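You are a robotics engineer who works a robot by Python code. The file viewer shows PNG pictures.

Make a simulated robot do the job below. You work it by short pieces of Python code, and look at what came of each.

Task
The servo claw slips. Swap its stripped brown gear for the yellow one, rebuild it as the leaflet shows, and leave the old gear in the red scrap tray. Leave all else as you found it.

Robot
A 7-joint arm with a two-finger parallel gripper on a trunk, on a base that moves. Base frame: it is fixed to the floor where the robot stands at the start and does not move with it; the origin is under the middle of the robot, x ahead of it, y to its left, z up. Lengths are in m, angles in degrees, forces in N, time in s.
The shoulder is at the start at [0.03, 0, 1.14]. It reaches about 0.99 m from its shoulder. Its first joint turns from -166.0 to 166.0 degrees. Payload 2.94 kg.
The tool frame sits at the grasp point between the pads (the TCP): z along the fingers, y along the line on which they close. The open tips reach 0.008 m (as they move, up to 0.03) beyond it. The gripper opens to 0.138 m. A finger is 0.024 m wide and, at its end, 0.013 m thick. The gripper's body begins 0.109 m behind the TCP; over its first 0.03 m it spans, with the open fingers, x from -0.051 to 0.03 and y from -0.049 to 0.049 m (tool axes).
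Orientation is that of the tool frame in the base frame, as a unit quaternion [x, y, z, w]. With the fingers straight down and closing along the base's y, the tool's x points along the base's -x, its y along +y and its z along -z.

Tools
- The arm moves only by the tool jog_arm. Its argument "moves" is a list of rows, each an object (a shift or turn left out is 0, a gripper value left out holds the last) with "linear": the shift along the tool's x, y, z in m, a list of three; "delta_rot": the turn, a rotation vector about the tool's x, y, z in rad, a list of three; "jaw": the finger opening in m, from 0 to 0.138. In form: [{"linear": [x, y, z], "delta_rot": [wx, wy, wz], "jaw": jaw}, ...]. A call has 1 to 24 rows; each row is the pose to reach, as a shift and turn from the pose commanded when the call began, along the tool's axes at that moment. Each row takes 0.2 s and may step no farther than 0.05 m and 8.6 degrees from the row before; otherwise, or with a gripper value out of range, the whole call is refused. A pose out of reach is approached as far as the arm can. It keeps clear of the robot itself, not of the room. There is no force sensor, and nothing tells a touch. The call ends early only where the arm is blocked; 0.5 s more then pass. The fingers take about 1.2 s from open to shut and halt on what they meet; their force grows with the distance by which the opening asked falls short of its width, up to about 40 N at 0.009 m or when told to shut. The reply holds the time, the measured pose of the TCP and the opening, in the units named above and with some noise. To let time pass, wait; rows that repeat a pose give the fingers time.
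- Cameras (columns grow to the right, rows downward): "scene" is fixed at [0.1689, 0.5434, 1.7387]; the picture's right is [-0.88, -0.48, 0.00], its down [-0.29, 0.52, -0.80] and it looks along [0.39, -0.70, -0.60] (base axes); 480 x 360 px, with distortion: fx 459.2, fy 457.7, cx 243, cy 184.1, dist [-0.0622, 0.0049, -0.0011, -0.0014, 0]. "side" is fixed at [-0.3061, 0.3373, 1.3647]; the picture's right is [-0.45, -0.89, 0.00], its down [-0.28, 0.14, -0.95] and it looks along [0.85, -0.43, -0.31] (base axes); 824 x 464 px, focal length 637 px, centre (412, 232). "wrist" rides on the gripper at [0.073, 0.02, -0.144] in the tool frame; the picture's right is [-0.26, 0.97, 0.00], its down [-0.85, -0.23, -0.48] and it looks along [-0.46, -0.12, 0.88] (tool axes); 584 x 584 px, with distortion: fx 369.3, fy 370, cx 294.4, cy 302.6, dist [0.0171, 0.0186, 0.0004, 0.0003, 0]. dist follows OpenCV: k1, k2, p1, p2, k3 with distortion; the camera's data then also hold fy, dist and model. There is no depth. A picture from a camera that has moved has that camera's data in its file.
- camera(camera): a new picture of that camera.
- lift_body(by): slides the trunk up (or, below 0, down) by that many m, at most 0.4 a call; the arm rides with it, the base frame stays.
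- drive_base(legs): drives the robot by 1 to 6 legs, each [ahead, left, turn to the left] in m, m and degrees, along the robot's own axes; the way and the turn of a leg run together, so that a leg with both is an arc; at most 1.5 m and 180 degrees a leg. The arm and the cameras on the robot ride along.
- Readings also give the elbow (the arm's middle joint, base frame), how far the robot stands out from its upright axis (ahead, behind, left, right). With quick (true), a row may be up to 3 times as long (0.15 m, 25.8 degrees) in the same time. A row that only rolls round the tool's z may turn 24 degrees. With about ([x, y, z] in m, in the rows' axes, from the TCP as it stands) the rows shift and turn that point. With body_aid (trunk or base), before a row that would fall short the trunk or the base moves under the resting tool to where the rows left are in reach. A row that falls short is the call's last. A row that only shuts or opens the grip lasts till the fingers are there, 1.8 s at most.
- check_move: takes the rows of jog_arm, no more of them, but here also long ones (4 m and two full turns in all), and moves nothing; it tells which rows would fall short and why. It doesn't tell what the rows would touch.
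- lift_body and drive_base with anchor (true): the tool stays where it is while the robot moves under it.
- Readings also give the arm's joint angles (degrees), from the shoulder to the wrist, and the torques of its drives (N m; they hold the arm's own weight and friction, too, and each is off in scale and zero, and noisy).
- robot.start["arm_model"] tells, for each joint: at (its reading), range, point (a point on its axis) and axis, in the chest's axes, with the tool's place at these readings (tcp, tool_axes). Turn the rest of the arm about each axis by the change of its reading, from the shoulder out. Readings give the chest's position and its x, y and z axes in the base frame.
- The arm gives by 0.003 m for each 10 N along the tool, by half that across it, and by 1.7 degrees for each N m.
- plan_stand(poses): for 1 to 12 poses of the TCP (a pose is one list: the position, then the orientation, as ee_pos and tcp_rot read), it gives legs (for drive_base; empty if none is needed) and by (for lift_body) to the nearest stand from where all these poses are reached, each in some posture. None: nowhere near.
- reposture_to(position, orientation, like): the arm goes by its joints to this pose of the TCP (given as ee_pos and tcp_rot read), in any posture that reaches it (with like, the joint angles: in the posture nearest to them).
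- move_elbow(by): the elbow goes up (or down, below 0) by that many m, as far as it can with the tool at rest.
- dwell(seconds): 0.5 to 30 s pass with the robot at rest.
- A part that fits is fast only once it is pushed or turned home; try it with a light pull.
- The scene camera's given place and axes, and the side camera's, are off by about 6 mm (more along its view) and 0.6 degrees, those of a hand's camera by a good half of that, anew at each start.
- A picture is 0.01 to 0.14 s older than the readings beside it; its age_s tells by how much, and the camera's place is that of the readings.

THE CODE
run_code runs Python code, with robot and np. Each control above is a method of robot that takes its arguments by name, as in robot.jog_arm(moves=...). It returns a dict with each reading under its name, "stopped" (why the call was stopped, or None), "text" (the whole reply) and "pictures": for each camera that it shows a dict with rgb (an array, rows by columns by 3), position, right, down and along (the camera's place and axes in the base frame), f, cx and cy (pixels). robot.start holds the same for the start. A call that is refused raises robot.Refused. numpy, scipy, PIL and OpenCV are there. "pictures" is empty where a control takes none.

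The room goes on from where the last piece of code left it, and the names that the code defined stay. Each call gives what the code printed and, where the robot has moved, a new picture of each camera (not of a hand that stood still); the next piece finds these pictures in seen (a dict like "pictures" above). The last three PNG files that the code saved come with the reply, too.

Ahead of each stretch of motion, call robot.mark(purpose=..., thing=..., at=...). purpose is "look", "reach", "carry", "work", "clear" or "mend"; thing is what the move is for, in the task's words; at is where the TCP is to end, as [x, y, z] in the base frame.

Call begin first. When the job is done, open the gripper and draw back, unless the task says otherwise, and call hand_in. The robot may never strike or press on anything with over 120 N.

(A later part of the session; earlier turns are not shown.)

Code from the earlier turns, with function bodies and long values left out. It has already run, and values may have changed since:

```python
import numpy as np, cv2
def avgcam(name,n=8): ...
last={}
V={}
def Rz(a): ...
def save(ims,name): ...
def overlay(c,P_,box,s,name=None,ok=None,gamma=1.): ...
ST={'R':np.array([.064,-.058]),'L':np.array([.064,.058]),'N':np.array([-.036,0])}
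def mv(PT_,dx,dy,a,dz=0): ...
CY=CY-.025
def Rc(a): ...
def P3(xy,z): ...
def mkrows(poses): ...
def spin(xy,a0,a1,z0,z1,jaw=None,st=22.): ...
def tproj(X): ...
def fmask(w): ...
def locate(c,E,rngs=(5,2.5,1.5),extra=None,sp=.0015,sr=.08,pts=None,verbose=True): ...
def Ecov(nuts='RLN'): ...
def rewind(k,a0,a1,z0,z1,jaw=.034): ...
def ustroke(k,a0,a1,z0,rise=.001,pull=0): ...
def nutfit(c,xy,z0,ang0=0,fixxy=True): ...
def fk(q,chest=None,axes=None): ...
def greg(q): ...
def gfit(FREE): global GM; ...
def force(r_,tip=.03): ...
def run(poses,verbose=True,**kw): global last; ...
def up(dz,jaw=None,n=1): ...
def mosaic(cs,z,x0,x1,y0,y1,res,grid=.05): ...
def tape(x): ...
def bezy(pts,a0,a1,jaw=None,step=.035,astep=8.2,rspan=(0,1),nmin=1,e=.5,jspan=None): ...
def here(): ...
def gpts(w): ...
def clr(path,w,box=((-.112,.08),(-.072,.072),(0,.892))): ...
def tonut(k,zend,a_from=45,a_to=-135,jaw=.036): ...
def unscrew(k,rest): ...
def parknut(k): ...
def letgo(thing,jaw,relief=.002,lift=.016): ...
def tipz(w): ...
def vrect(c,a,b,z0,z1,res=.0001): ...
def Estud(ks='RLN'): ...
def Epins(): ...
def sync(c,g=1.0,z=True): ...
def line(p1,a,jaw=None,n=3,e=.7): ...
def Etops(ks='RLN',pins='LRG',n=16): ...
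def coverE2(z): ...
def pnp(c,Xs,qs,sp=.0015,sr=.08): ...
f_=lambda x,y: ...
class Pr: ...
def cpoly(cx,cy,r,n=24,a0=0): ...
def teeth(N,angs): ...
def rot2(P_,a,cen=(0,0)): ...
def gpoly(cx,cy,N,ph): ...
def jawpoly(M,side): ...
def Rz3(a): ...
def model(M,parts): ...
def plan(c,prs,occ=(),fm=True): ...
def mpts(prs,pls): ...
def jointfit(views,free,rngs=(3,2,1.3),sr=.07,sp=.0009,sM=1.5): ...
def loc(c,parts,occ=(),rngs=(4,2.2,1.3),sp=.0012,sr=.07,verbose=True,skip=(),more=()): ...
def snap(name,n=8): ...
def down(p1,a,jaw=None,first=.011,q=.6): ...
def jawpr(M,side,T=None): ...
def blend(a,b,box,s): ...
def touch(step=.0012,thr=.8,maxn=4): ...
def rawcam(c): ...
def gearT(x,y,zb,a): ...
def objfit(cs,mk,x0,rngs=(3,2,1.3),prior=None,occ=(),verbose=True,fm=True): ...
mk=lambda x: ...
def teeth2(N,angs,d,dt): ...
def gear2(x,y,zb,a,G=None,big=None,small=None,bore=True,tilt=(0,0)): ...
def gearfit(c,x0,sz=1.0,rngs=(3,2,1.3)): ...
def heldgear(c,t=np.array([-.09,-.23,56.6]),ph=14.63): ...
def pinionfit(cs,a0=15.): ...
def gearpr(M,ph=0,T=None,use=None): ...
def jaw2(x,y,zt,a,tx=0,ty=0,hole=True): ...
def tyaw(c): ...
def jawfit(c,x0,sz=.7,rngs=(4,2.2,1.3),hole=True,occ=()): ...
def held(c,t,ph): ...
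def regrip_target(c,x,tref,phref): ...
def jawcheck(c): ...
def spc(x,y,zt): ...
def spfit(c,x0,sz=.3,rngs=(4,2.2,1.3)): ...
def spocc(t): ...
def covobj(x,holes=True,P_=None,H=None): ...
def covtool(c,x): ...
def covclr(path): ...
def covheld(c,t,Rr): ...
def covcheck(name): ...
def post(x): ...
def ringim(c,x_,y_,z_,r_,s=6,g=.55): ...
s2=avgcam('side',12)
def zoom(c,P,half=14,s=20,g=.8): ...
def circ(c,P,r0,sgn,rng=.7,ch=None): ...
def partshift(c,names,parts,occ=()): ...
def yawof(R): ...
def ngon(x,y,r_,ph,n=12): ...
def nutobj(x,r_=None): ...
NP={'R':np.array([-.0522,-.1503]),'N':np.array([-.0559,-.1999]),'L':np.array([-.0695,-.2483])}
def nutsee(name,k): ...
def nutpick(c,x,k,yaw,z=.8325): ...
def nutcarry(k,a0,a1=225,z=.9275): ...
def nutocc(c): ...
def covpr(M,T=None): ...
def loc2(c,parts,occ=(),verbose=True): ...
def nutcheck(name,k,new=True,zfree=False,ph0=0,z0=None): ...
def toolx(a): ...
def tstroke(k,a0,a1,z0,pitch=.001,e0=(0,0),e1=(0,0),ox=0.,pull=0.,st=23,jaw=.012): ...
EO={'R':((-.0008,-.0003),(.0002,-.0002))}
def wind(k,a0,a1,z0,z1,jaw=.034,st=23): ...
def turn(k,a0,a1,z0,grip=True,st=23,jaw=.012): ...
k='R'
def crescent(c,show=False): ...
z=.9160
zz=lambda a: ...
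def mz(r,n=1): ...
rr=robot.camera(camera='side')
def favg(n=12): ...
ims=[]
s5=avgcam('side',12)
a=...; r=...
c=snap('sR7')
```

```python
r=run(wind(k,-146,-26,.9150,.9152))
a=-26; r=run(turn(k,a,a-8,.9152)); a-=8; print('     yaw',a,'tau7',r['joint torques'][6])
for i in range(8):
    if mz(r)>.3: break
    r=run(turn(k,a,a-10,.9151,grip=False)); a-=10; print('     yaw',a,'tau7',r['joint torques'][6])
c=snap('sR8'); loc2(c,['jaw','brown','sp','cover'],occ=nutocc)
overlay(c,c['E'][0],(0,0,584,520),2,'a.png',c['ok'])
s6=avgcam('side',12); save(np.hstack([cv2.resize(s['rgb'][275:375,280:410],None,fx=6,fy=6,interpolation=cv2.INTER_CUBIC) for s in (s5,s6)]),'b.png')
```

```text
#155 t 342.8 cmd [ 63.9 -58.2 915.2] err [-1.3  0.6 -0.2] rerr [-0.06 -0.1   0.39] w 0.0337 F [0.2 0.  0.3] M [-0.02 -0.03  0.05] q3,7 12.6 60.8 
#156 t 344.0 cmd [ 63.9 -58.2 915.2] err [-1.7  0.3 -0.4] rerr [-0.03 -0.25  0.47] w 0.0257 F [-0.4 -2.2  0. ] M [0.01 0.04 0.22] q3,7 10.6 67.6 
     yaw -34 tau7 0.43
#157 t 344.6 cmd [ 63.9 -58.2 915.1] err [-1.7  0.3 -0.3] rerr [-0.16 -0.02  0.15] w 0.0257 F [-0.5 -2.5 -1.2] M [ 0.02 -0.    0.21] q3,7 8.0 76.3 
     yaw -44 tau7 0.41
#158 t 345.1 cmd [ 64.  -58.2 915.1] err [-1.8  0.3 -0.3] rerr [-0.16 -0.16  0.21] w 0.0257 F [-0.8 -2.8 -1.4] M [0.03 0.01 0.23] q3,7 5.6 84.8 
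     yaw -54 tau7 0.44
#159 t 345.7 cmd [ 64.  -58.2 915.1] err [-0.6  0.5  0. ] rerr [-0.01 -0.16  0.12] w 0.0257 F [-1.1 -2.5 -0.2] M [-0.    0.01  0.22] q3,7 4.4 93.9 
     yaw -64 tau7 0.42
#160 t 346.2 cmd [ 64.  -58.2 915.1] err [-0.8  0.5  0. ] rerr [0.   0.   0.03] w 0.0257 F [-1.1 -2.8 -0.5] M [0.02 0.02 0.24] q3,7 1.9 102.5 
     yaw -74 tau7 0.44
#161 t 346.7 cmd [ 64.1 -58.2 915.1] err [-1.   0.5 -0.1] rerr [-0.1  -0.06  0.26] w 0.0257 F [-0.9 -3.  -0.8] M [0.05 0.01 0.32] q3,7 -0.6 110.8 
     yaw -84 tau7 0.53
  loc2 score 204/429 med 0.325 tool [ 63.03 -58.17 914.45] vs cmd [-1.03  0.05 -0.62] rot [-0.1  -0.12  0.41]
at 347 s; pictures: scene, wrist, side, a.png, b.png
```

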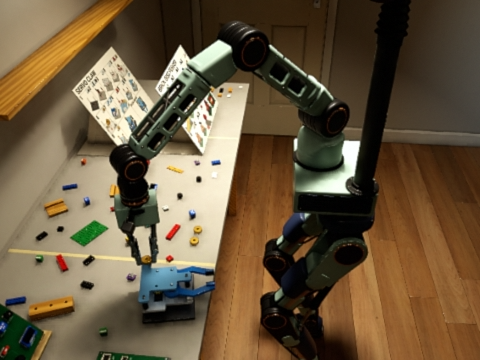

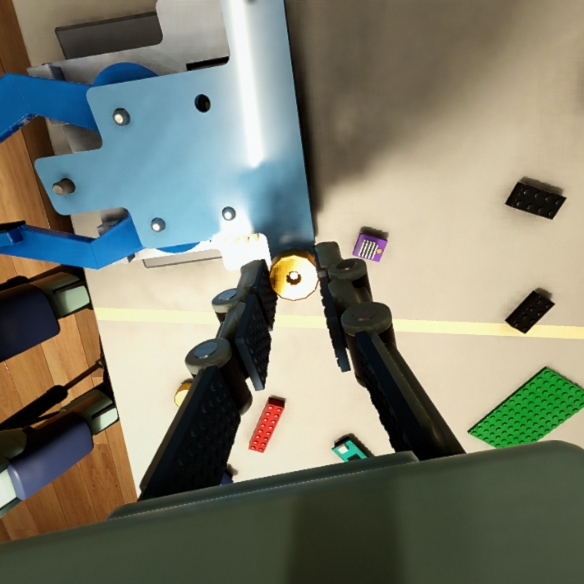

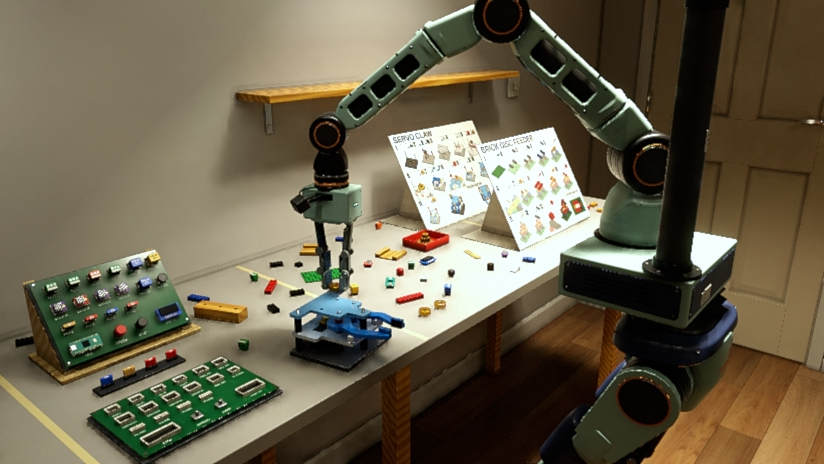

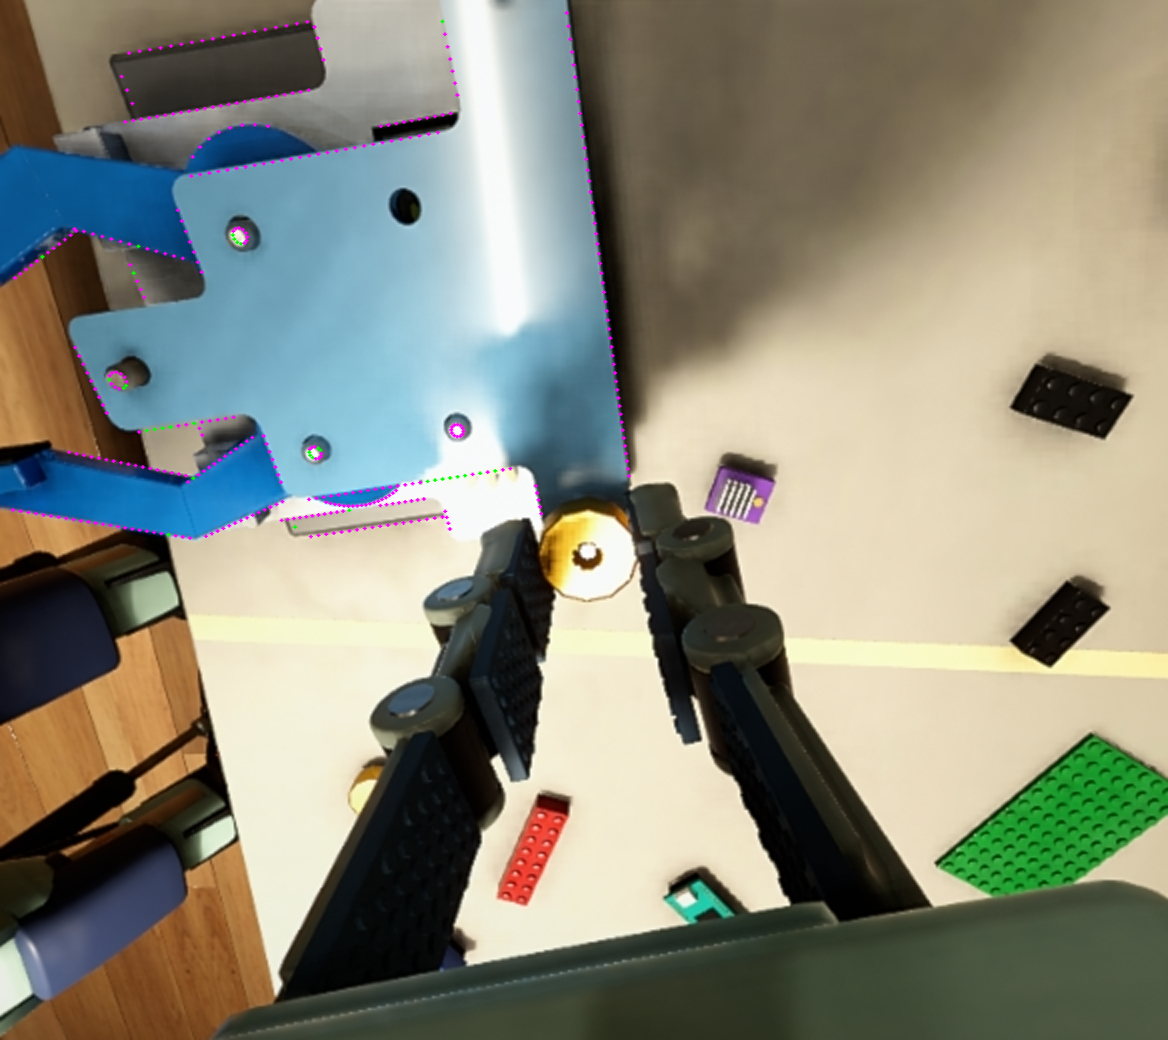

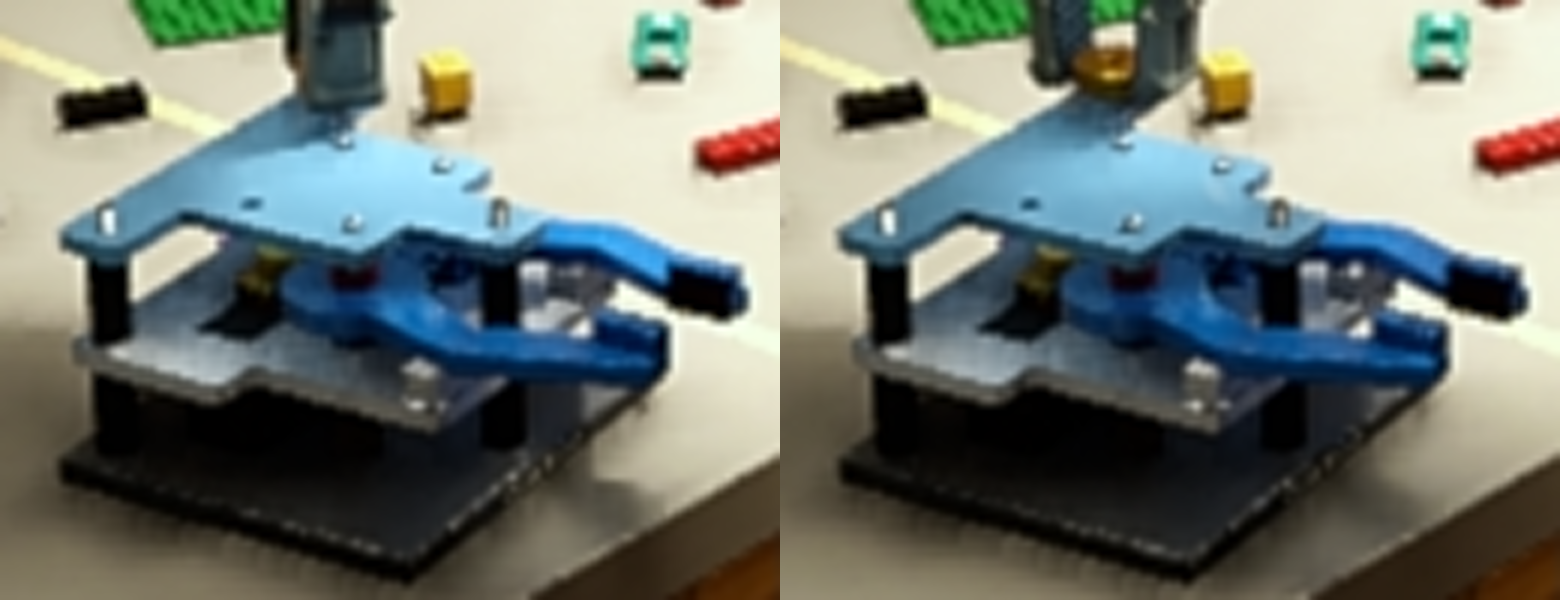

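```python
ON=['R']
def tobench(k,a0,a1):
    h=here()
    robot.mark(purpose='clear',thing='brass thumb nut',at=[float(a) for a in P3(h[:2],.932)])
    run([(P3(h[:2],h[2]),Rc(a0),.037),(P3(h[:2],.932),Rc(a0),.037)])
    path=bezy([[*h[:2],.932],[*h[:2],.965],[*(h[:2]+NP[k])/2,.985],[*NP[k],.96],[*NP[k],.90],[*NP[k],.856]],a0,a1,.037,astep=8.4,rspan=(0,1))
    path+=[(P3(NP[k],.851),Rc(a1),.037),(P3(NP[k],.850),Rc(a1),.037)]
    cl=clr(path,.037,box=((-.112,.08),(-.072,.072),(0,.889))); print(len(path),cl); assert cl.min()>6
    robot.mark(purpose='reach',thing='brass thumb nut',at=[float(a) for a in P3(NP[k],.832)])
    return run(path)
c=V['pR1']
for k_ in 'NL': objfit([c],nutobj,[*NP[k_]*1000,805.7,45],rngs=(4,2,1.3),prior=lambda x:np.array([(x[2]-805.7)/.1]),fm=False)
NP['N']=np.array([-.0548,-.2002]); NP['L']=np.array([-.0683,-.2488])
k='N'; r=tobench(k,-84,75)
c,x,t=nutsee('pN0','N')
```

```text
obj [ -54.65 -200.9   805.69   47.85] n 48 med 0.157
  obj [ -66.31 -248.59  805.69   47.64] n 48 med 0.155
#162 t 347.8 cmd [ 64.1 -58.2 932. ] err [-0.1  1.1 -0.7] rerr [ 0.16 -0.04  0.  ] w 0.0374 F [-0.   0.1 -0.4] M [ 0.05 -0.02  0.01] q3,7 -0.6 110.8 
21 [14 21 27 33 36 38 40 44 50 59 66 73 78 80 83 88 93 98 98 94 93]
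#163 t 352.3 cmd [ -54.8 -200.2  850. ] err [-0.5  0.6  0.6] rerr [ 0.15 -0.07 -0.02] w 0.0374 F [ 0.1 -0.  -0.2] M [ 0.02 -0.    0.02] q3,7 28.3 -27.7 
  obj [ -56.53 -200.74  805.7    45.52] n 48 med 0.078
  tool [ -55.31 -200.79  851.19] yaw 75.06 nut in tool [ 0.46  1.15 45.49]
at 352 s; pictures: scene, wrist, side, a.png
```

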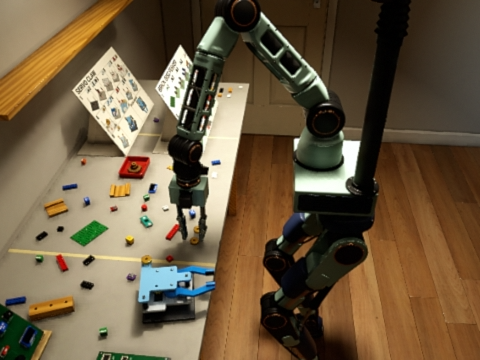

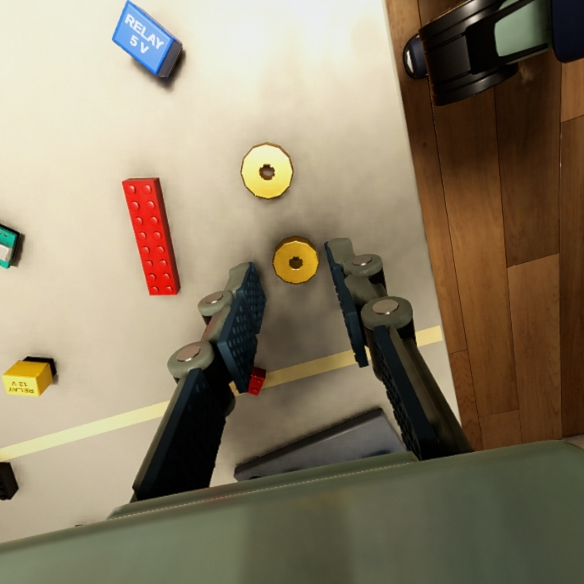

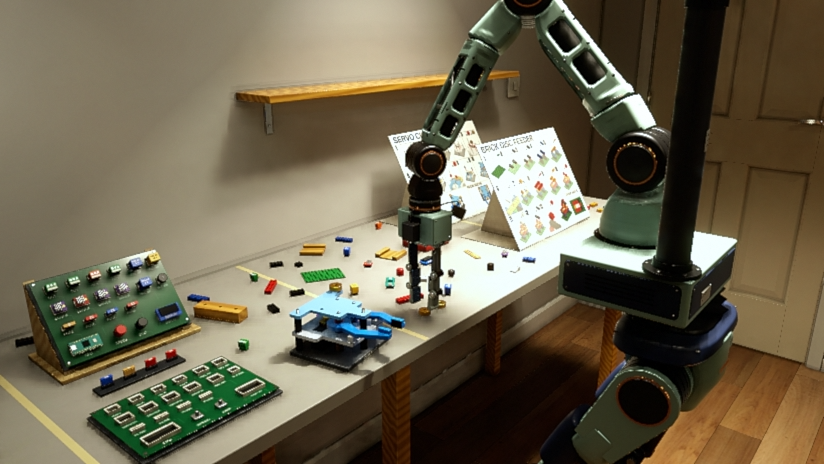

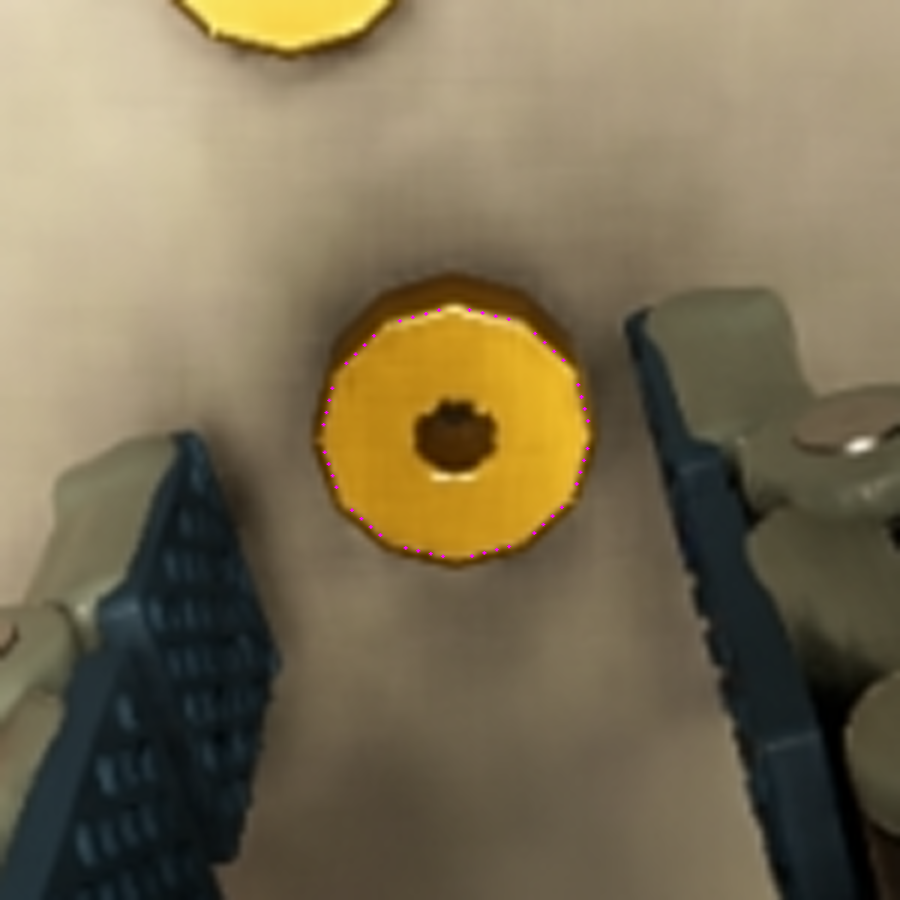

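```python
c,x,tN=nutpick(c,x,'N',75)
assert 0.025<last['width']<0.027 and abs(tN[0])<1.5
r=nutcarry('N',75)
c,x,t=nutcheck('sN0','N')
```

```text
#164 t 354.0 cmd [ -56.  -200.1  832.5] err [ 0.7  0.1 -0.8] rerr [ 0.15 -0.07 -0.18] w 0.0254 F [ 0.2  0.  -0.6] M [-0.02  0.02 -0.01] q3,7 25.7 -25.7 
  obj [ -56.48 -200.08  805.71   45.29] n 47 med 0.173
  tool [ -56.72 -200.33  832.22] yaw 74.88 nut in tool [-0.19 -0.16 26.51]
25 [ 85  96 107 103  94  84  74  63  49  38  34  36  38  39  39  36  31  24  14]
#165 t 357.0 cmd [-43.5 -76.3 967.2] err [-1.9  1.4  0.1] rerr [ 0.15  0.07 -0.01] w 0.0254 F [-0.3 -0.2  1. ] M [0.04 0.   0.06] q3,7 62.5 -108.5 
#166 t 359.9 cmd [-35.7   0.2 927.5] err [-0.8  0.4  0.9] rerr [-0.09 -0.24  0.14] w 0.0254 F [-0.2 -0.2  0.3] M [0.03 0.04 0.06] q3,7 65.1 -146.6 
  loc2 score 203/354 med 0.200 tool [-35.68   0.14 927.02] vs cmd [ 0.02 -0.06 -0.48] rot [-0.01 -0.36  0.05]
  obj [ -35.93    0.07  900.51 -134.76] n 48 med 0.107
  nut in tool [-0.34 -0.24 26.51] off stud [0.07 0.07] phase 0.19
at 360 s; pictures: scene, wrist, side, a.png
```

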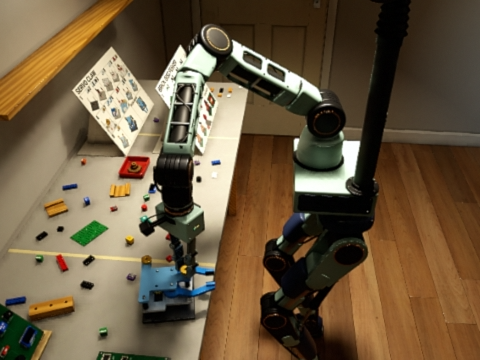

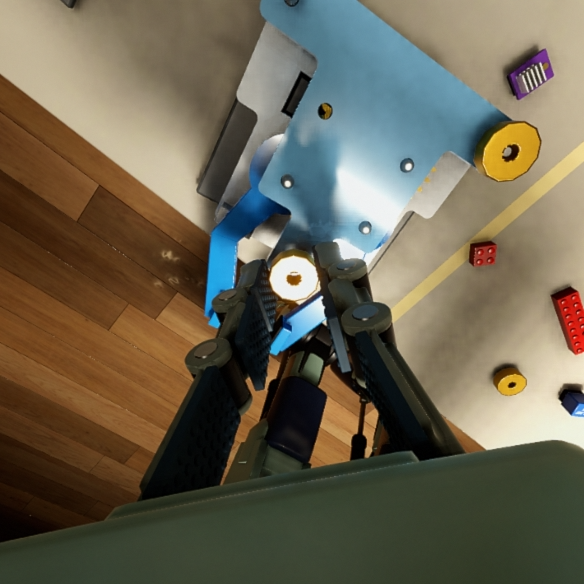

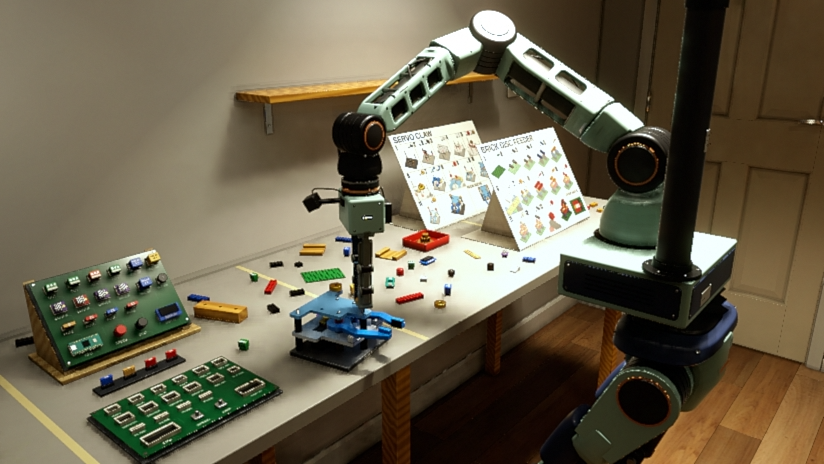

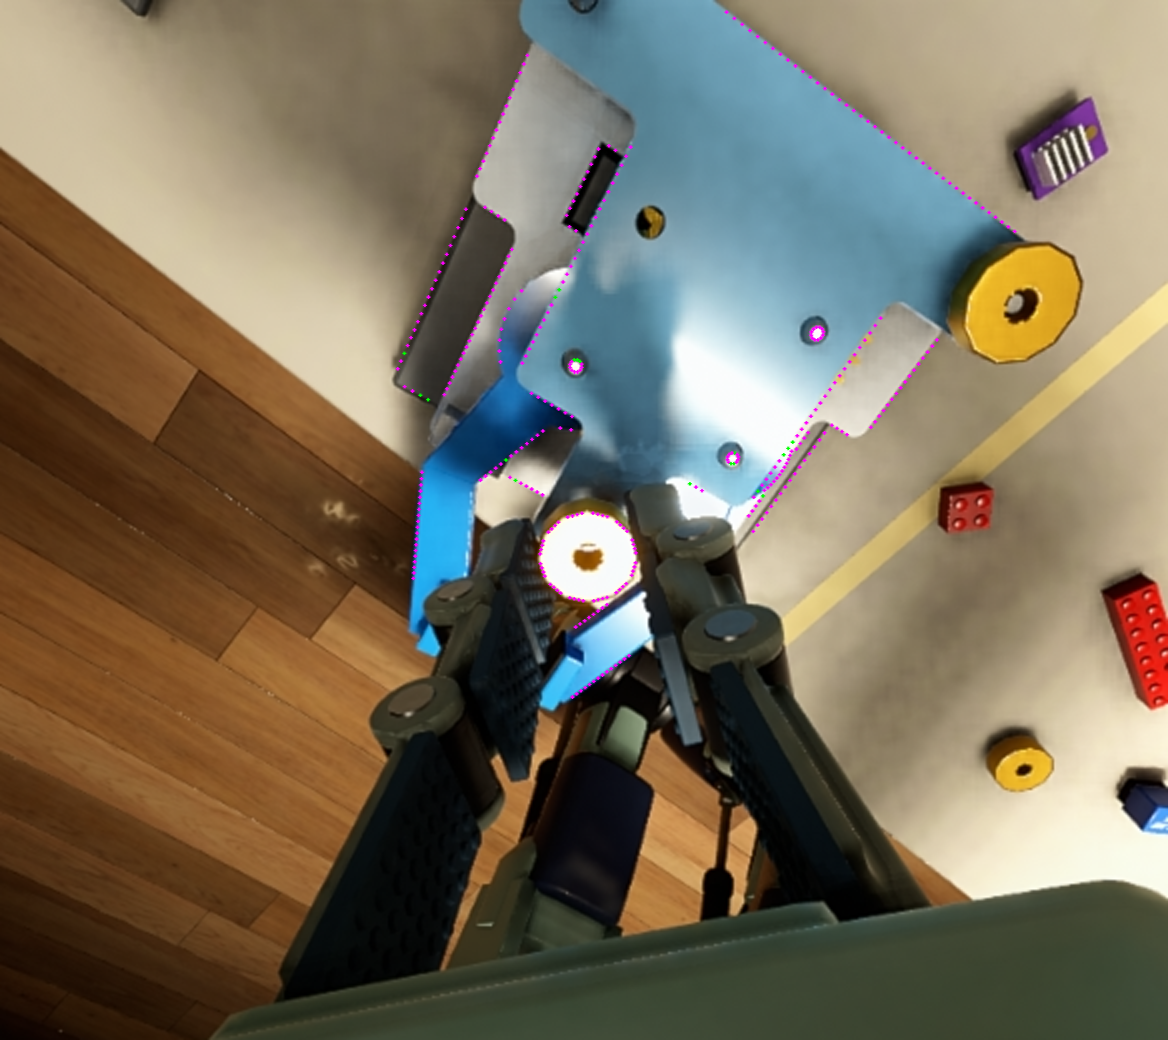

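```python
E=np.array([-.0358,.0002])
r=run([(P3(E,z),Rc(225),None) for z in (.9255,.9238,.9222,.9207,.9207)])
if force(r)[0][2]<1.5: r=run([(P3(E,z),Rc(225),None) for z in (.9192,.9178,.9178)])
c,x,t=nutcheck('sN1','N')
```

```text
#167 t 361.1 cmd [-35.8   0.2 920.7] err [-1.7 -0.  -0.8] rerr [-0.09 -0.24  0.14] w 0.0254 F [-0.2 -0.1  1.6] M [0.01 0.01 0.07] q3,7 64.5 -146.2 
  loc2 score 197/350 med 0.200 tool [-36.     0.48 920.06] vs cmd [-0.2   0.28 -0.64] rot [-0.06 -0.19  0.04]
  obj [ -36.31    0.4   893.54 -134.27] n 48 med 0.086
  nut in tool [-0.32 -0.24 26.51] off stud [-0.31  0.4 ] phase 0.69
at 361 s; pictures: scene, wrist, side, a.png
```

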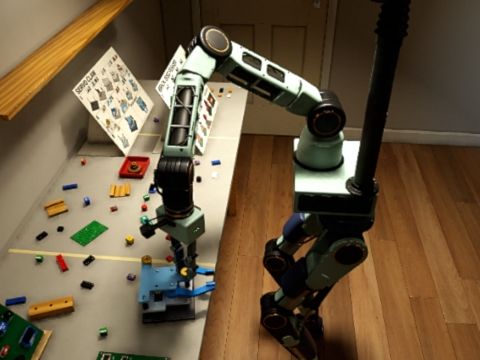

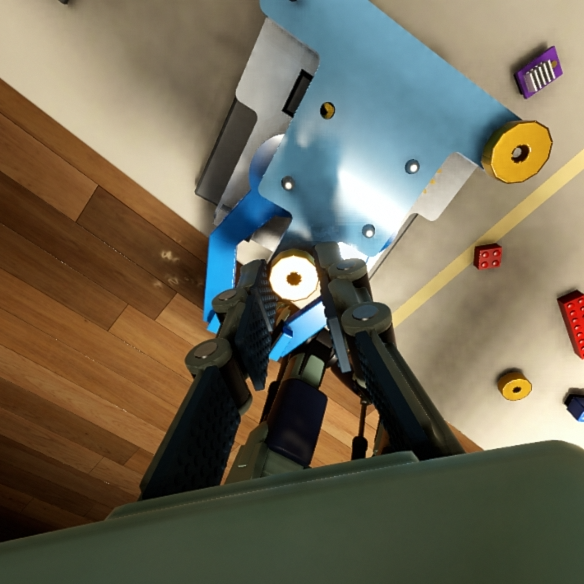

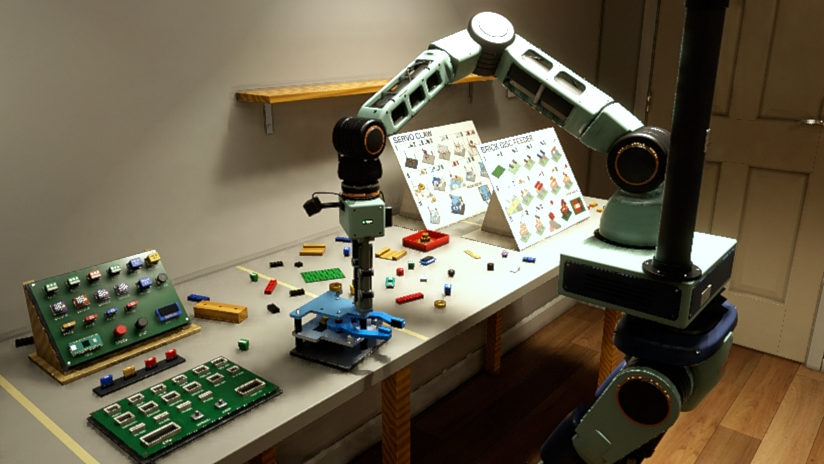

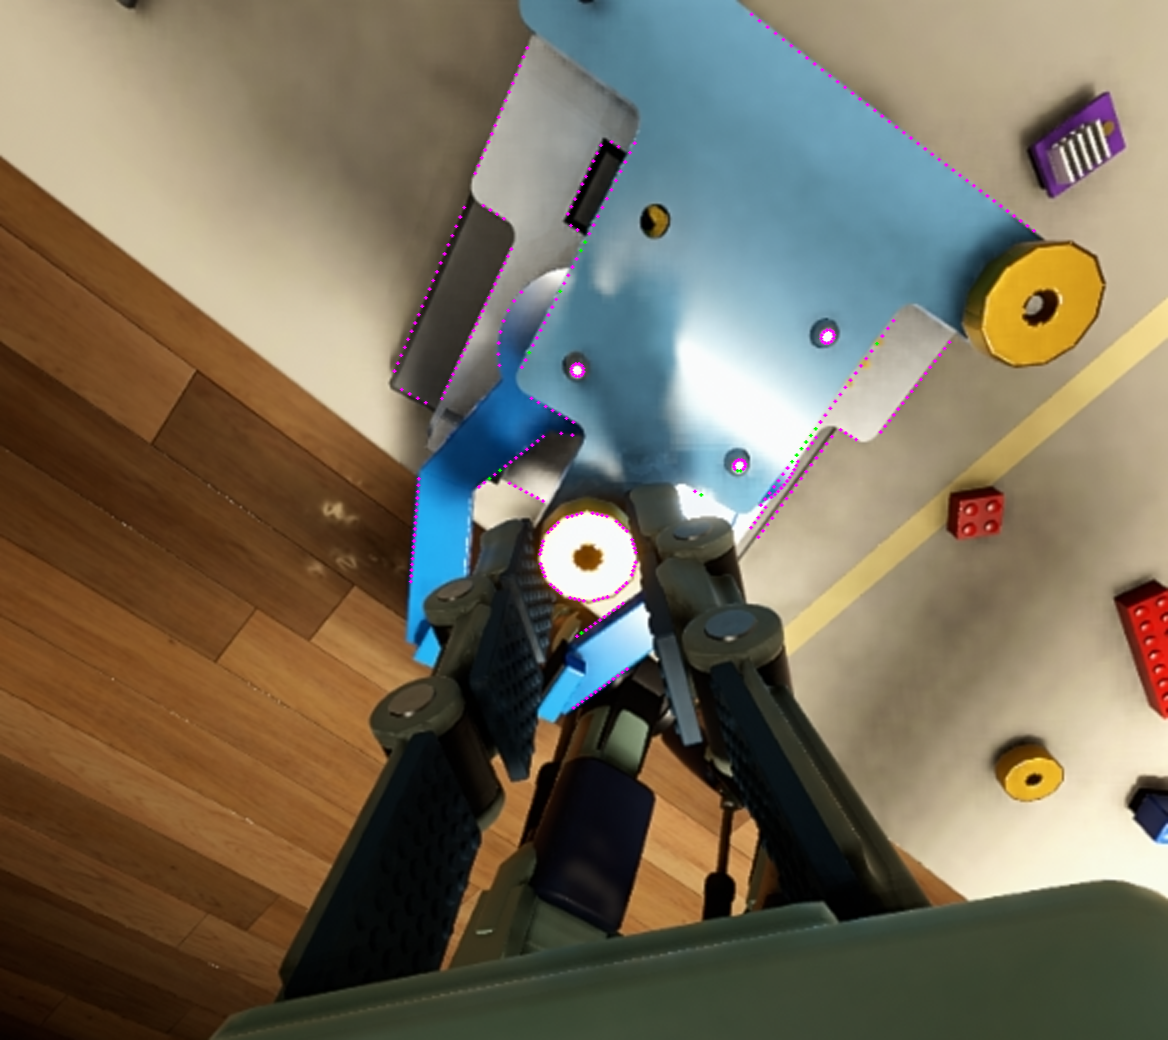

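```python
E=np.array([-.0356,.0001])
r=run([(P3(E,z),Rc(225),None) for z in (.9192,.9178,.9178)])
c,x,t=nutcheck('sN2','N')
assert force(r)[0][2]<7 and x[2]<893
robot.mark(purpose='work',thing='brass thumb nut',at=[float(a) for a in P3(ST['N'],.915)])
e0=E-ST['N']+(-.0003)*toolx(225)
s=tstroke('N',225,-135,.9178,e0=e0,e1=(.0002,.0001),ox=-.0003,pull=.003)
r=run(s+[s[-1]])
c,x,t=nutcheck('sN3','N'); print(crescent(V['sN2']),crescent(c))
```

```text
#168 t 361.8 cmd [-35.6   0.1 917.8] err [-2.1  0.1  0. ] rerr [-0.12  0.1   0.05] w 0.0254 F [-2.3 -0.5  3.5] M [-0.    0.08  0.06] q3,7 64.3 -146.3 
  loc2 score 200/347 med 0.200 tool [-36.12   0.27 917.78] vs cmd [-0.52  0.17 -0.02] rot [-0.03  0.   -0.  ]
  obj [ -36.47    0.2   891.27 -134.54] n 48 med 0.124
  nut in tool [-0.28 -0.21 26.51] off stud [-0.47  0.2 ] phase 0.46
#169 t 365.6 cmd [-35.6   0.3 919.8] err [-2.3  0.2 -1.8] rerr [-0.12  0.1  -0.11] w 0.0254 F [-1.6 -1.9 -7.9] M [-0.05 -0.03  0.06] q3,7 -15.8 163.6 
  loc2 score 188/347 med 0.200 tool [-36.04   0.27 916.93] vs cmd [-0.45 -0.04 -2.87] rot [-0.12  0.1  -0.16]
  obj [ -36.4     0.17  890.42 -134.99] n 48 med 0.155
  nut in tool [-0.26 -0.2  26.51] off stud [-0.4   0.17] phase 0.18
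(9.8, np.float64(14.5)) (8.1, np.float64(14.4))
at 366 s; pictures: scene, wrist, side, a.png
```

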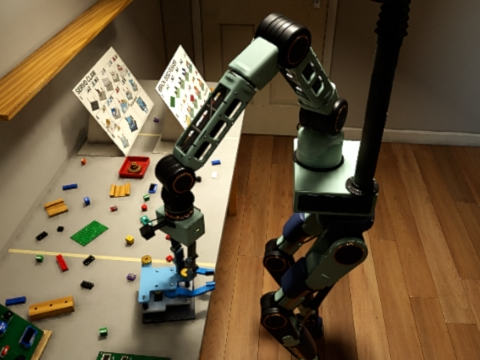

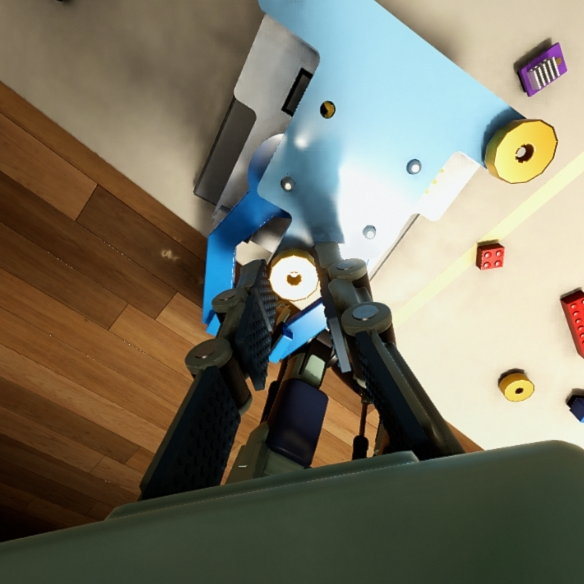

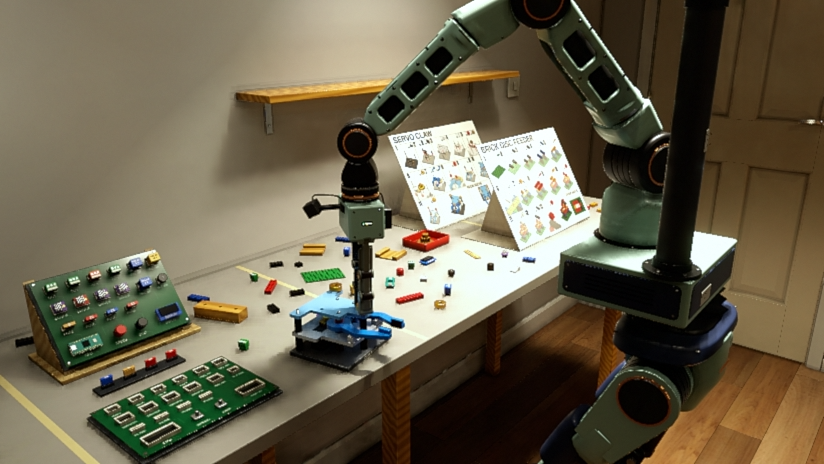

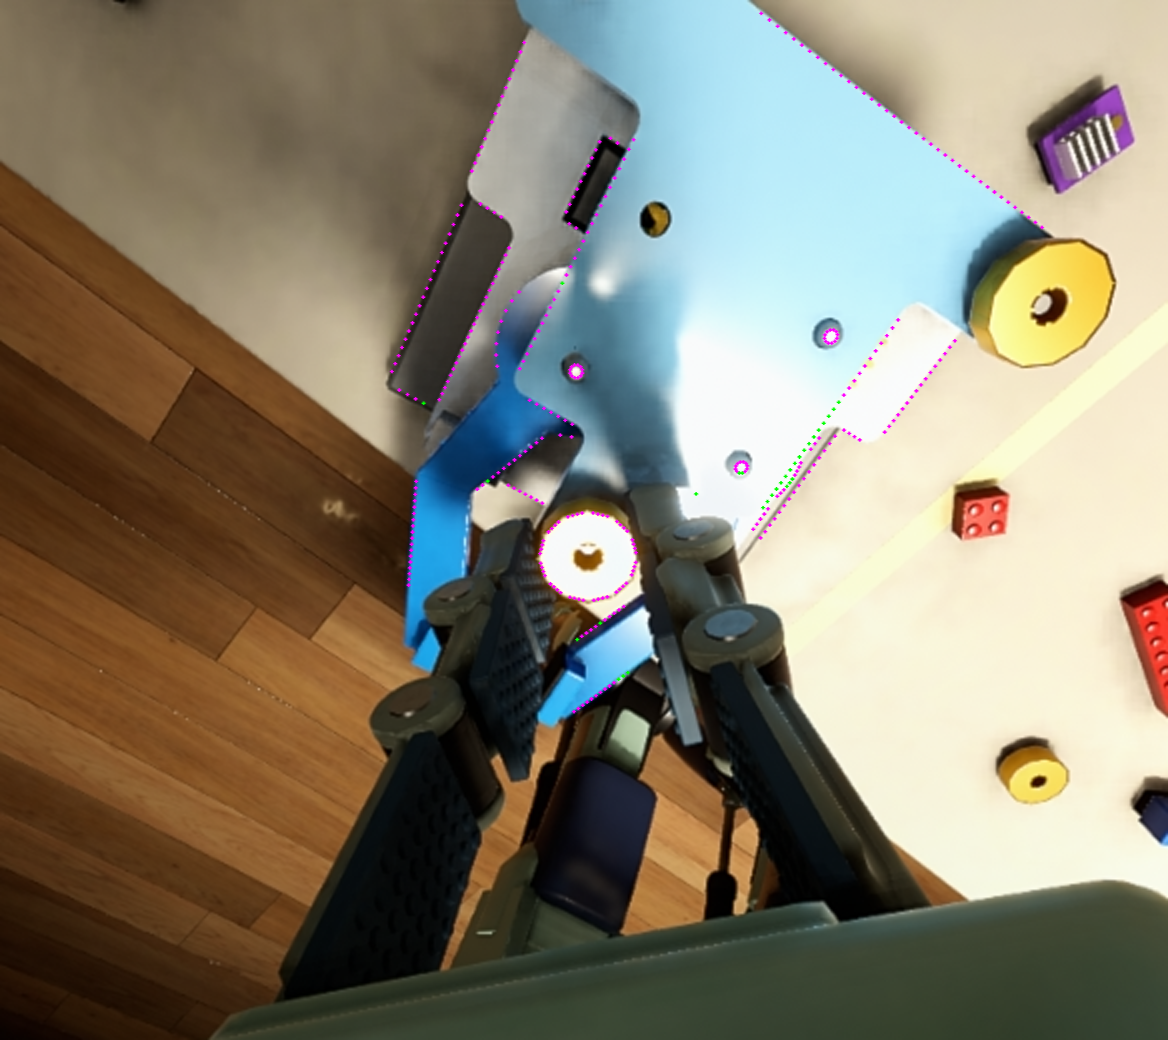

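```python
EO['N']=((-.0002,-.0001),(-.0001,-.0001)); k='N'
z=.9176
r=run(wind(k,-135,225,.9178,z)); r=run(turn(k,225,-135,z)); c=snap('sN4'); print(crescent(c))
z-=.001
r=run(wind(k,-135,225,z,z)); r=run(turn(k,225,-135,z)); c=snap('sN5'); print(crescent(c))
loc2(c,['jaw','brown','sp','cover','nR'],occ=nutocc)
ims=[]
for k_ in ['nN0','nN_t1','sN3','sN4','sN5']:
    im=cv2.resize(V[k_]['rgb'][245:305,264:324],None,fx=5,fy=5,interpolation=cv2.INTER_CUBIC).astype(np.uint8).copy()
    cv2.putText(im,k_,(5,20),0,.7,(255,0,255),2); ims.append(im)
save(np.hstack(ims),'a.png')
```

```text
#170 t 369.4 cmd [-36.2  -0.1 917.6] err [0.1 0.5 1.6] rerr [0.   0.   0.21] w 0.0342 F [ 0.4 -0.2  1.6] M [-0.    0.06  0.08] q3,7 63.1 -147.0 
#171 t 373.7 cmd [-36.1  -0.1 916.6] err [-0.8  1.2  0.9] rerr [ 0.25 -0.21 -0.27] w 0.0257 F [1.  2.9 1.9] M [0.   0.01 0.02] q3,7 -16.3 163.1 
(6.9, np.float64(14.4))
#172 t 377.8 cmd [-36.2  -0.1 916.6] err [-0.6  0.5  0.4] rerr [0.   0.   0.14] w 0.0344 F [ 0.2 -0.2  0.7] M [0.03 0.07 0.08] q3,7 63.9 -146.1 
#173 t 382.1 cmd [-36.1  -0.1 915.6] err [-1.1  0.4  0.7] rerr [ 0.01 -0.11  0.14] w 0.0255 F [-0.2 -0.1 -0.5] M [0.01 0.03 0.09] q3,7 -16.4 162.9 
(6.3, np.float64(14.5))
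  loc2 score 194/347 med 0.200 tool [-36.19   0.24 914.7 ] vs cmd [-0.09  0.34 -0.9 ] rot [ 0.08 -0.27 -0.06]
at 382 s; pictures: scene, wrist, side, a.png
```

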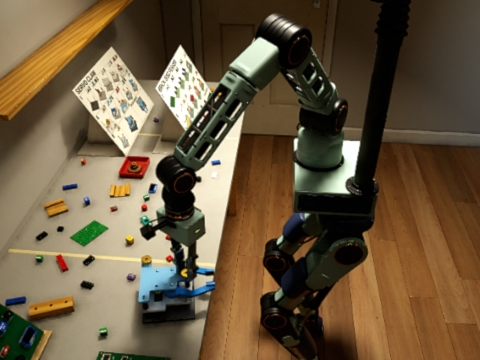

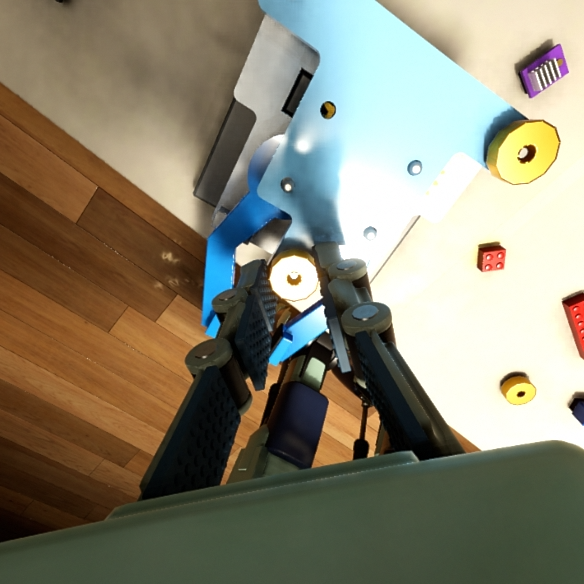

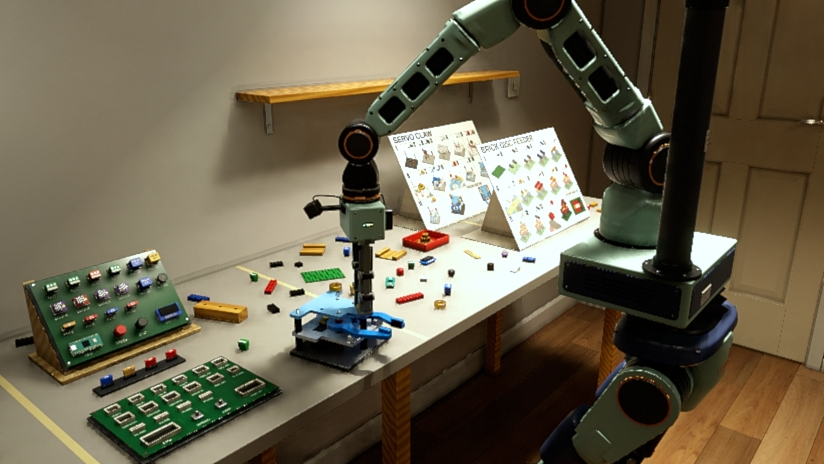

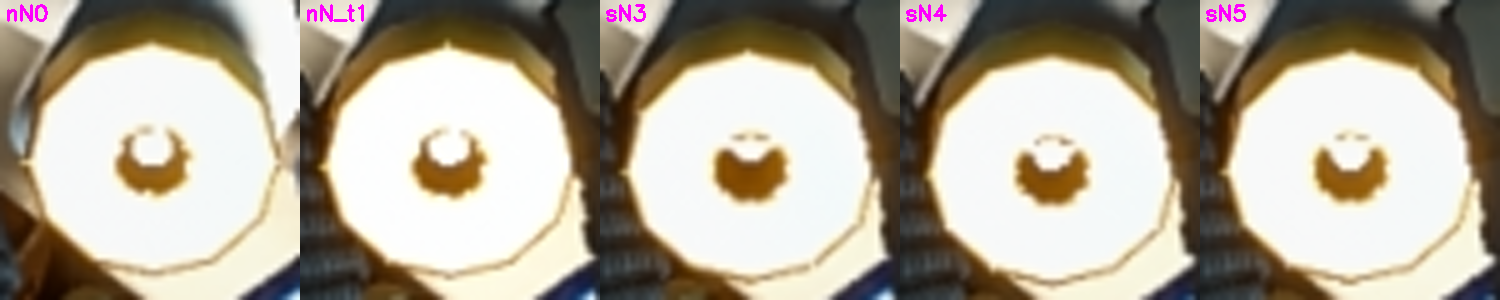

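```python
z=.9163
r=run(wind(k,-135,225,.9156,z)); r=run(turn(k,225,-75,z)); a=-75; print('     yaw',a,'tau7',r['joint torques'][6])
if mz(r)<.27:
    r=run(turn(k,-75,-135,zz(-75),grip=False)); a=-135; print('     yaw',a,'tau7',r['joint torques'][6])
c=snap('sN6'); print(crescent(c)); loc2(c,['jaw','brown','sp','cover','nR'],occ=nutocc)
```

```text
#174 t 386.1 cmd [-36.2  -0.1 916.3] err [ 0.  -0.3  0.7] rerr [0.   0.   0.14] w 0.0344 F [ 0.5  0.3 -0.2] M [-0.02  0.04  0.04] q3,7 63.3 -146.7 
#175 t 390.0 cmd [-36.1  -0.1 915.5] err [-0.4  1.   1.1] rerr [ 0.41  0.01 -0.16] w 0.0257 F [-2.9  0.5  1.5] M [ 0.05 -0.01  0.14] q3,7 -1.5 112.2 
     yaw -75 tau7 0.35
#176 t 390.9 cmd [-36.1  -0.1 915.3] err [-0.5  1.1  1.2] rerr [0.11 0.01 0.14] w 0.0257 F [-0.4 -0.3 -0.2] M [0.04 0.02 0.24] q3,7 -16.5 162.5 
     yaw -135 tau7 0.45
(5.5, np.float64(14.6))
  loc2 score 180/345 med 0.200 tool [-35.8    0.42 915.05] vs cmd [ 0.3   0.52 -0.25] rot [ 0.21 -0.01  0.39]
at 391 s; pictures: scene, wrist, side
```

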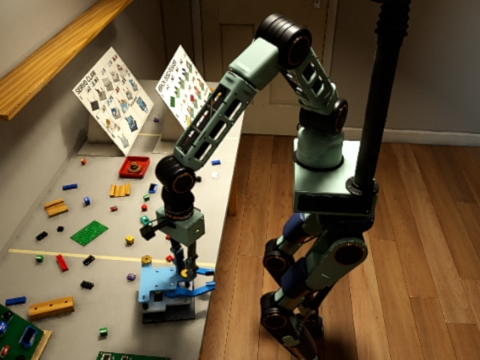

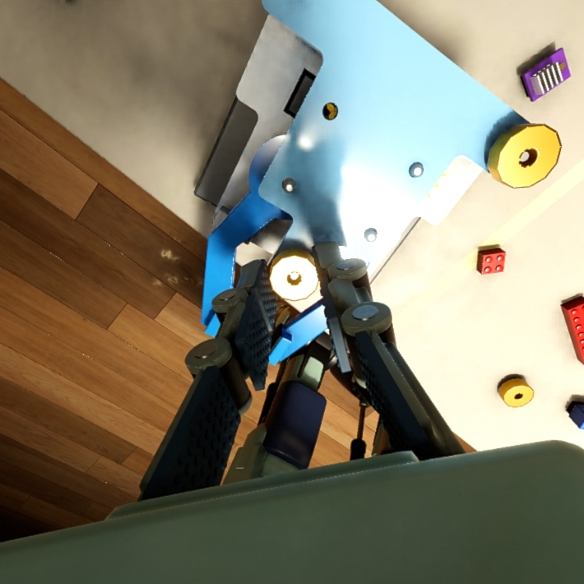

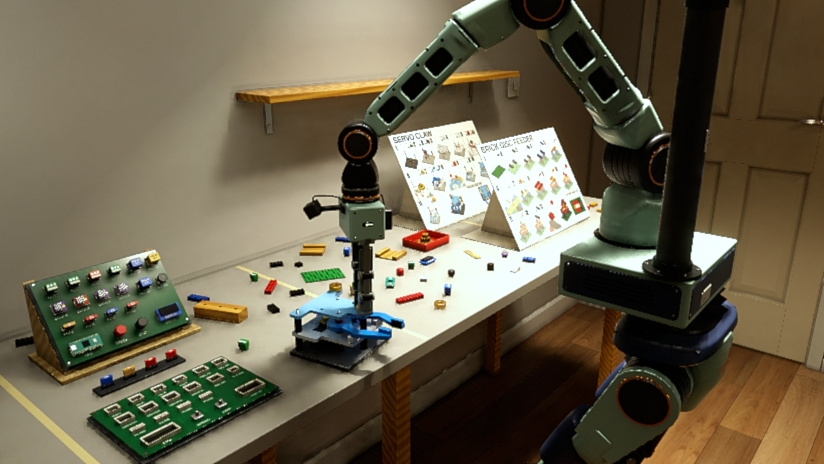

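```python
r=run(wind(k,-135,-15,.9153,.9156))
a=-15; r=run(turn(k,a,a-30,.9156)); a-=30; print('     yaw',a,'tau7',r['joint torques'][6])
for i in range(2):
    if mz(r)>.3: break
    r=run(turn(k,a,a-15,.9155,grip=False)); a-=15; print('     yaw',a,'tau7',r['joint torques'][6])
c=snap('sN7'); loc2(c,['jaw','brown','sp','cover','nR'],occ=nutocc)
s7=avgcam('side',12); save(np.hstack([cv2.resize(s['rgb'][275:375,280:410],None,fx=6,fy=6,interpolation=cv2.INTER_CUBIC) for s in (s6,s7)]),'b.png')
```

```text
#177 t 393.2 cmd [-36.1  -0.1 915.6] err [-0.2  0.3  0.9] rerr [-0.04 -0.36  0.25] w 0.0346 F [-0.   0.2  0.5] M [-0.02 -0.02 -0.01] q3,7 12.7 61.8 
#178 t 394.6 cmd [-36.1  -0.1 915.5] err [-0.5 -0.8 -0.5] rerr [0.23 0.1  0.23] w 0.026 F [ 0.5 -0.  -0.4] M [0.06 0.02 0.17] q3,7 5.5 86.2 
     yaw -45 tau7 0.39
#179 t 395.1 cmd [-36.1  -0.1 915.5] err [-0.8 -0.8 -0.5] rerr [0.25 0.07 0.48] w 0.0256 F [ 0.   0.3 -1.5] M [0.01 0.02 0.24] q3,7 1.8 98.6 
     yaw -60 tau7 0.44
#180 t 395.7 cmd [-36.1  -0.1 915.5] err [-1.  -0.9 -0.5] rerr [ 0.32 -0.06  0.45] w 0.0256 F [ 0.3 -0.1  0.5] M [-0.    0.04  0.29] q3,7 -1.9 111.2 
     yaw -75 tau7 0.5
  loc2 score 142/226 med 0.200 tool [-35.95  -0.05 914.35] vs cmd [ 0.17  0.05 -1.1 ] rot [0.48 0.13 0.65]
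at 396 s; pictures: scene, wrist, side, b.png
```

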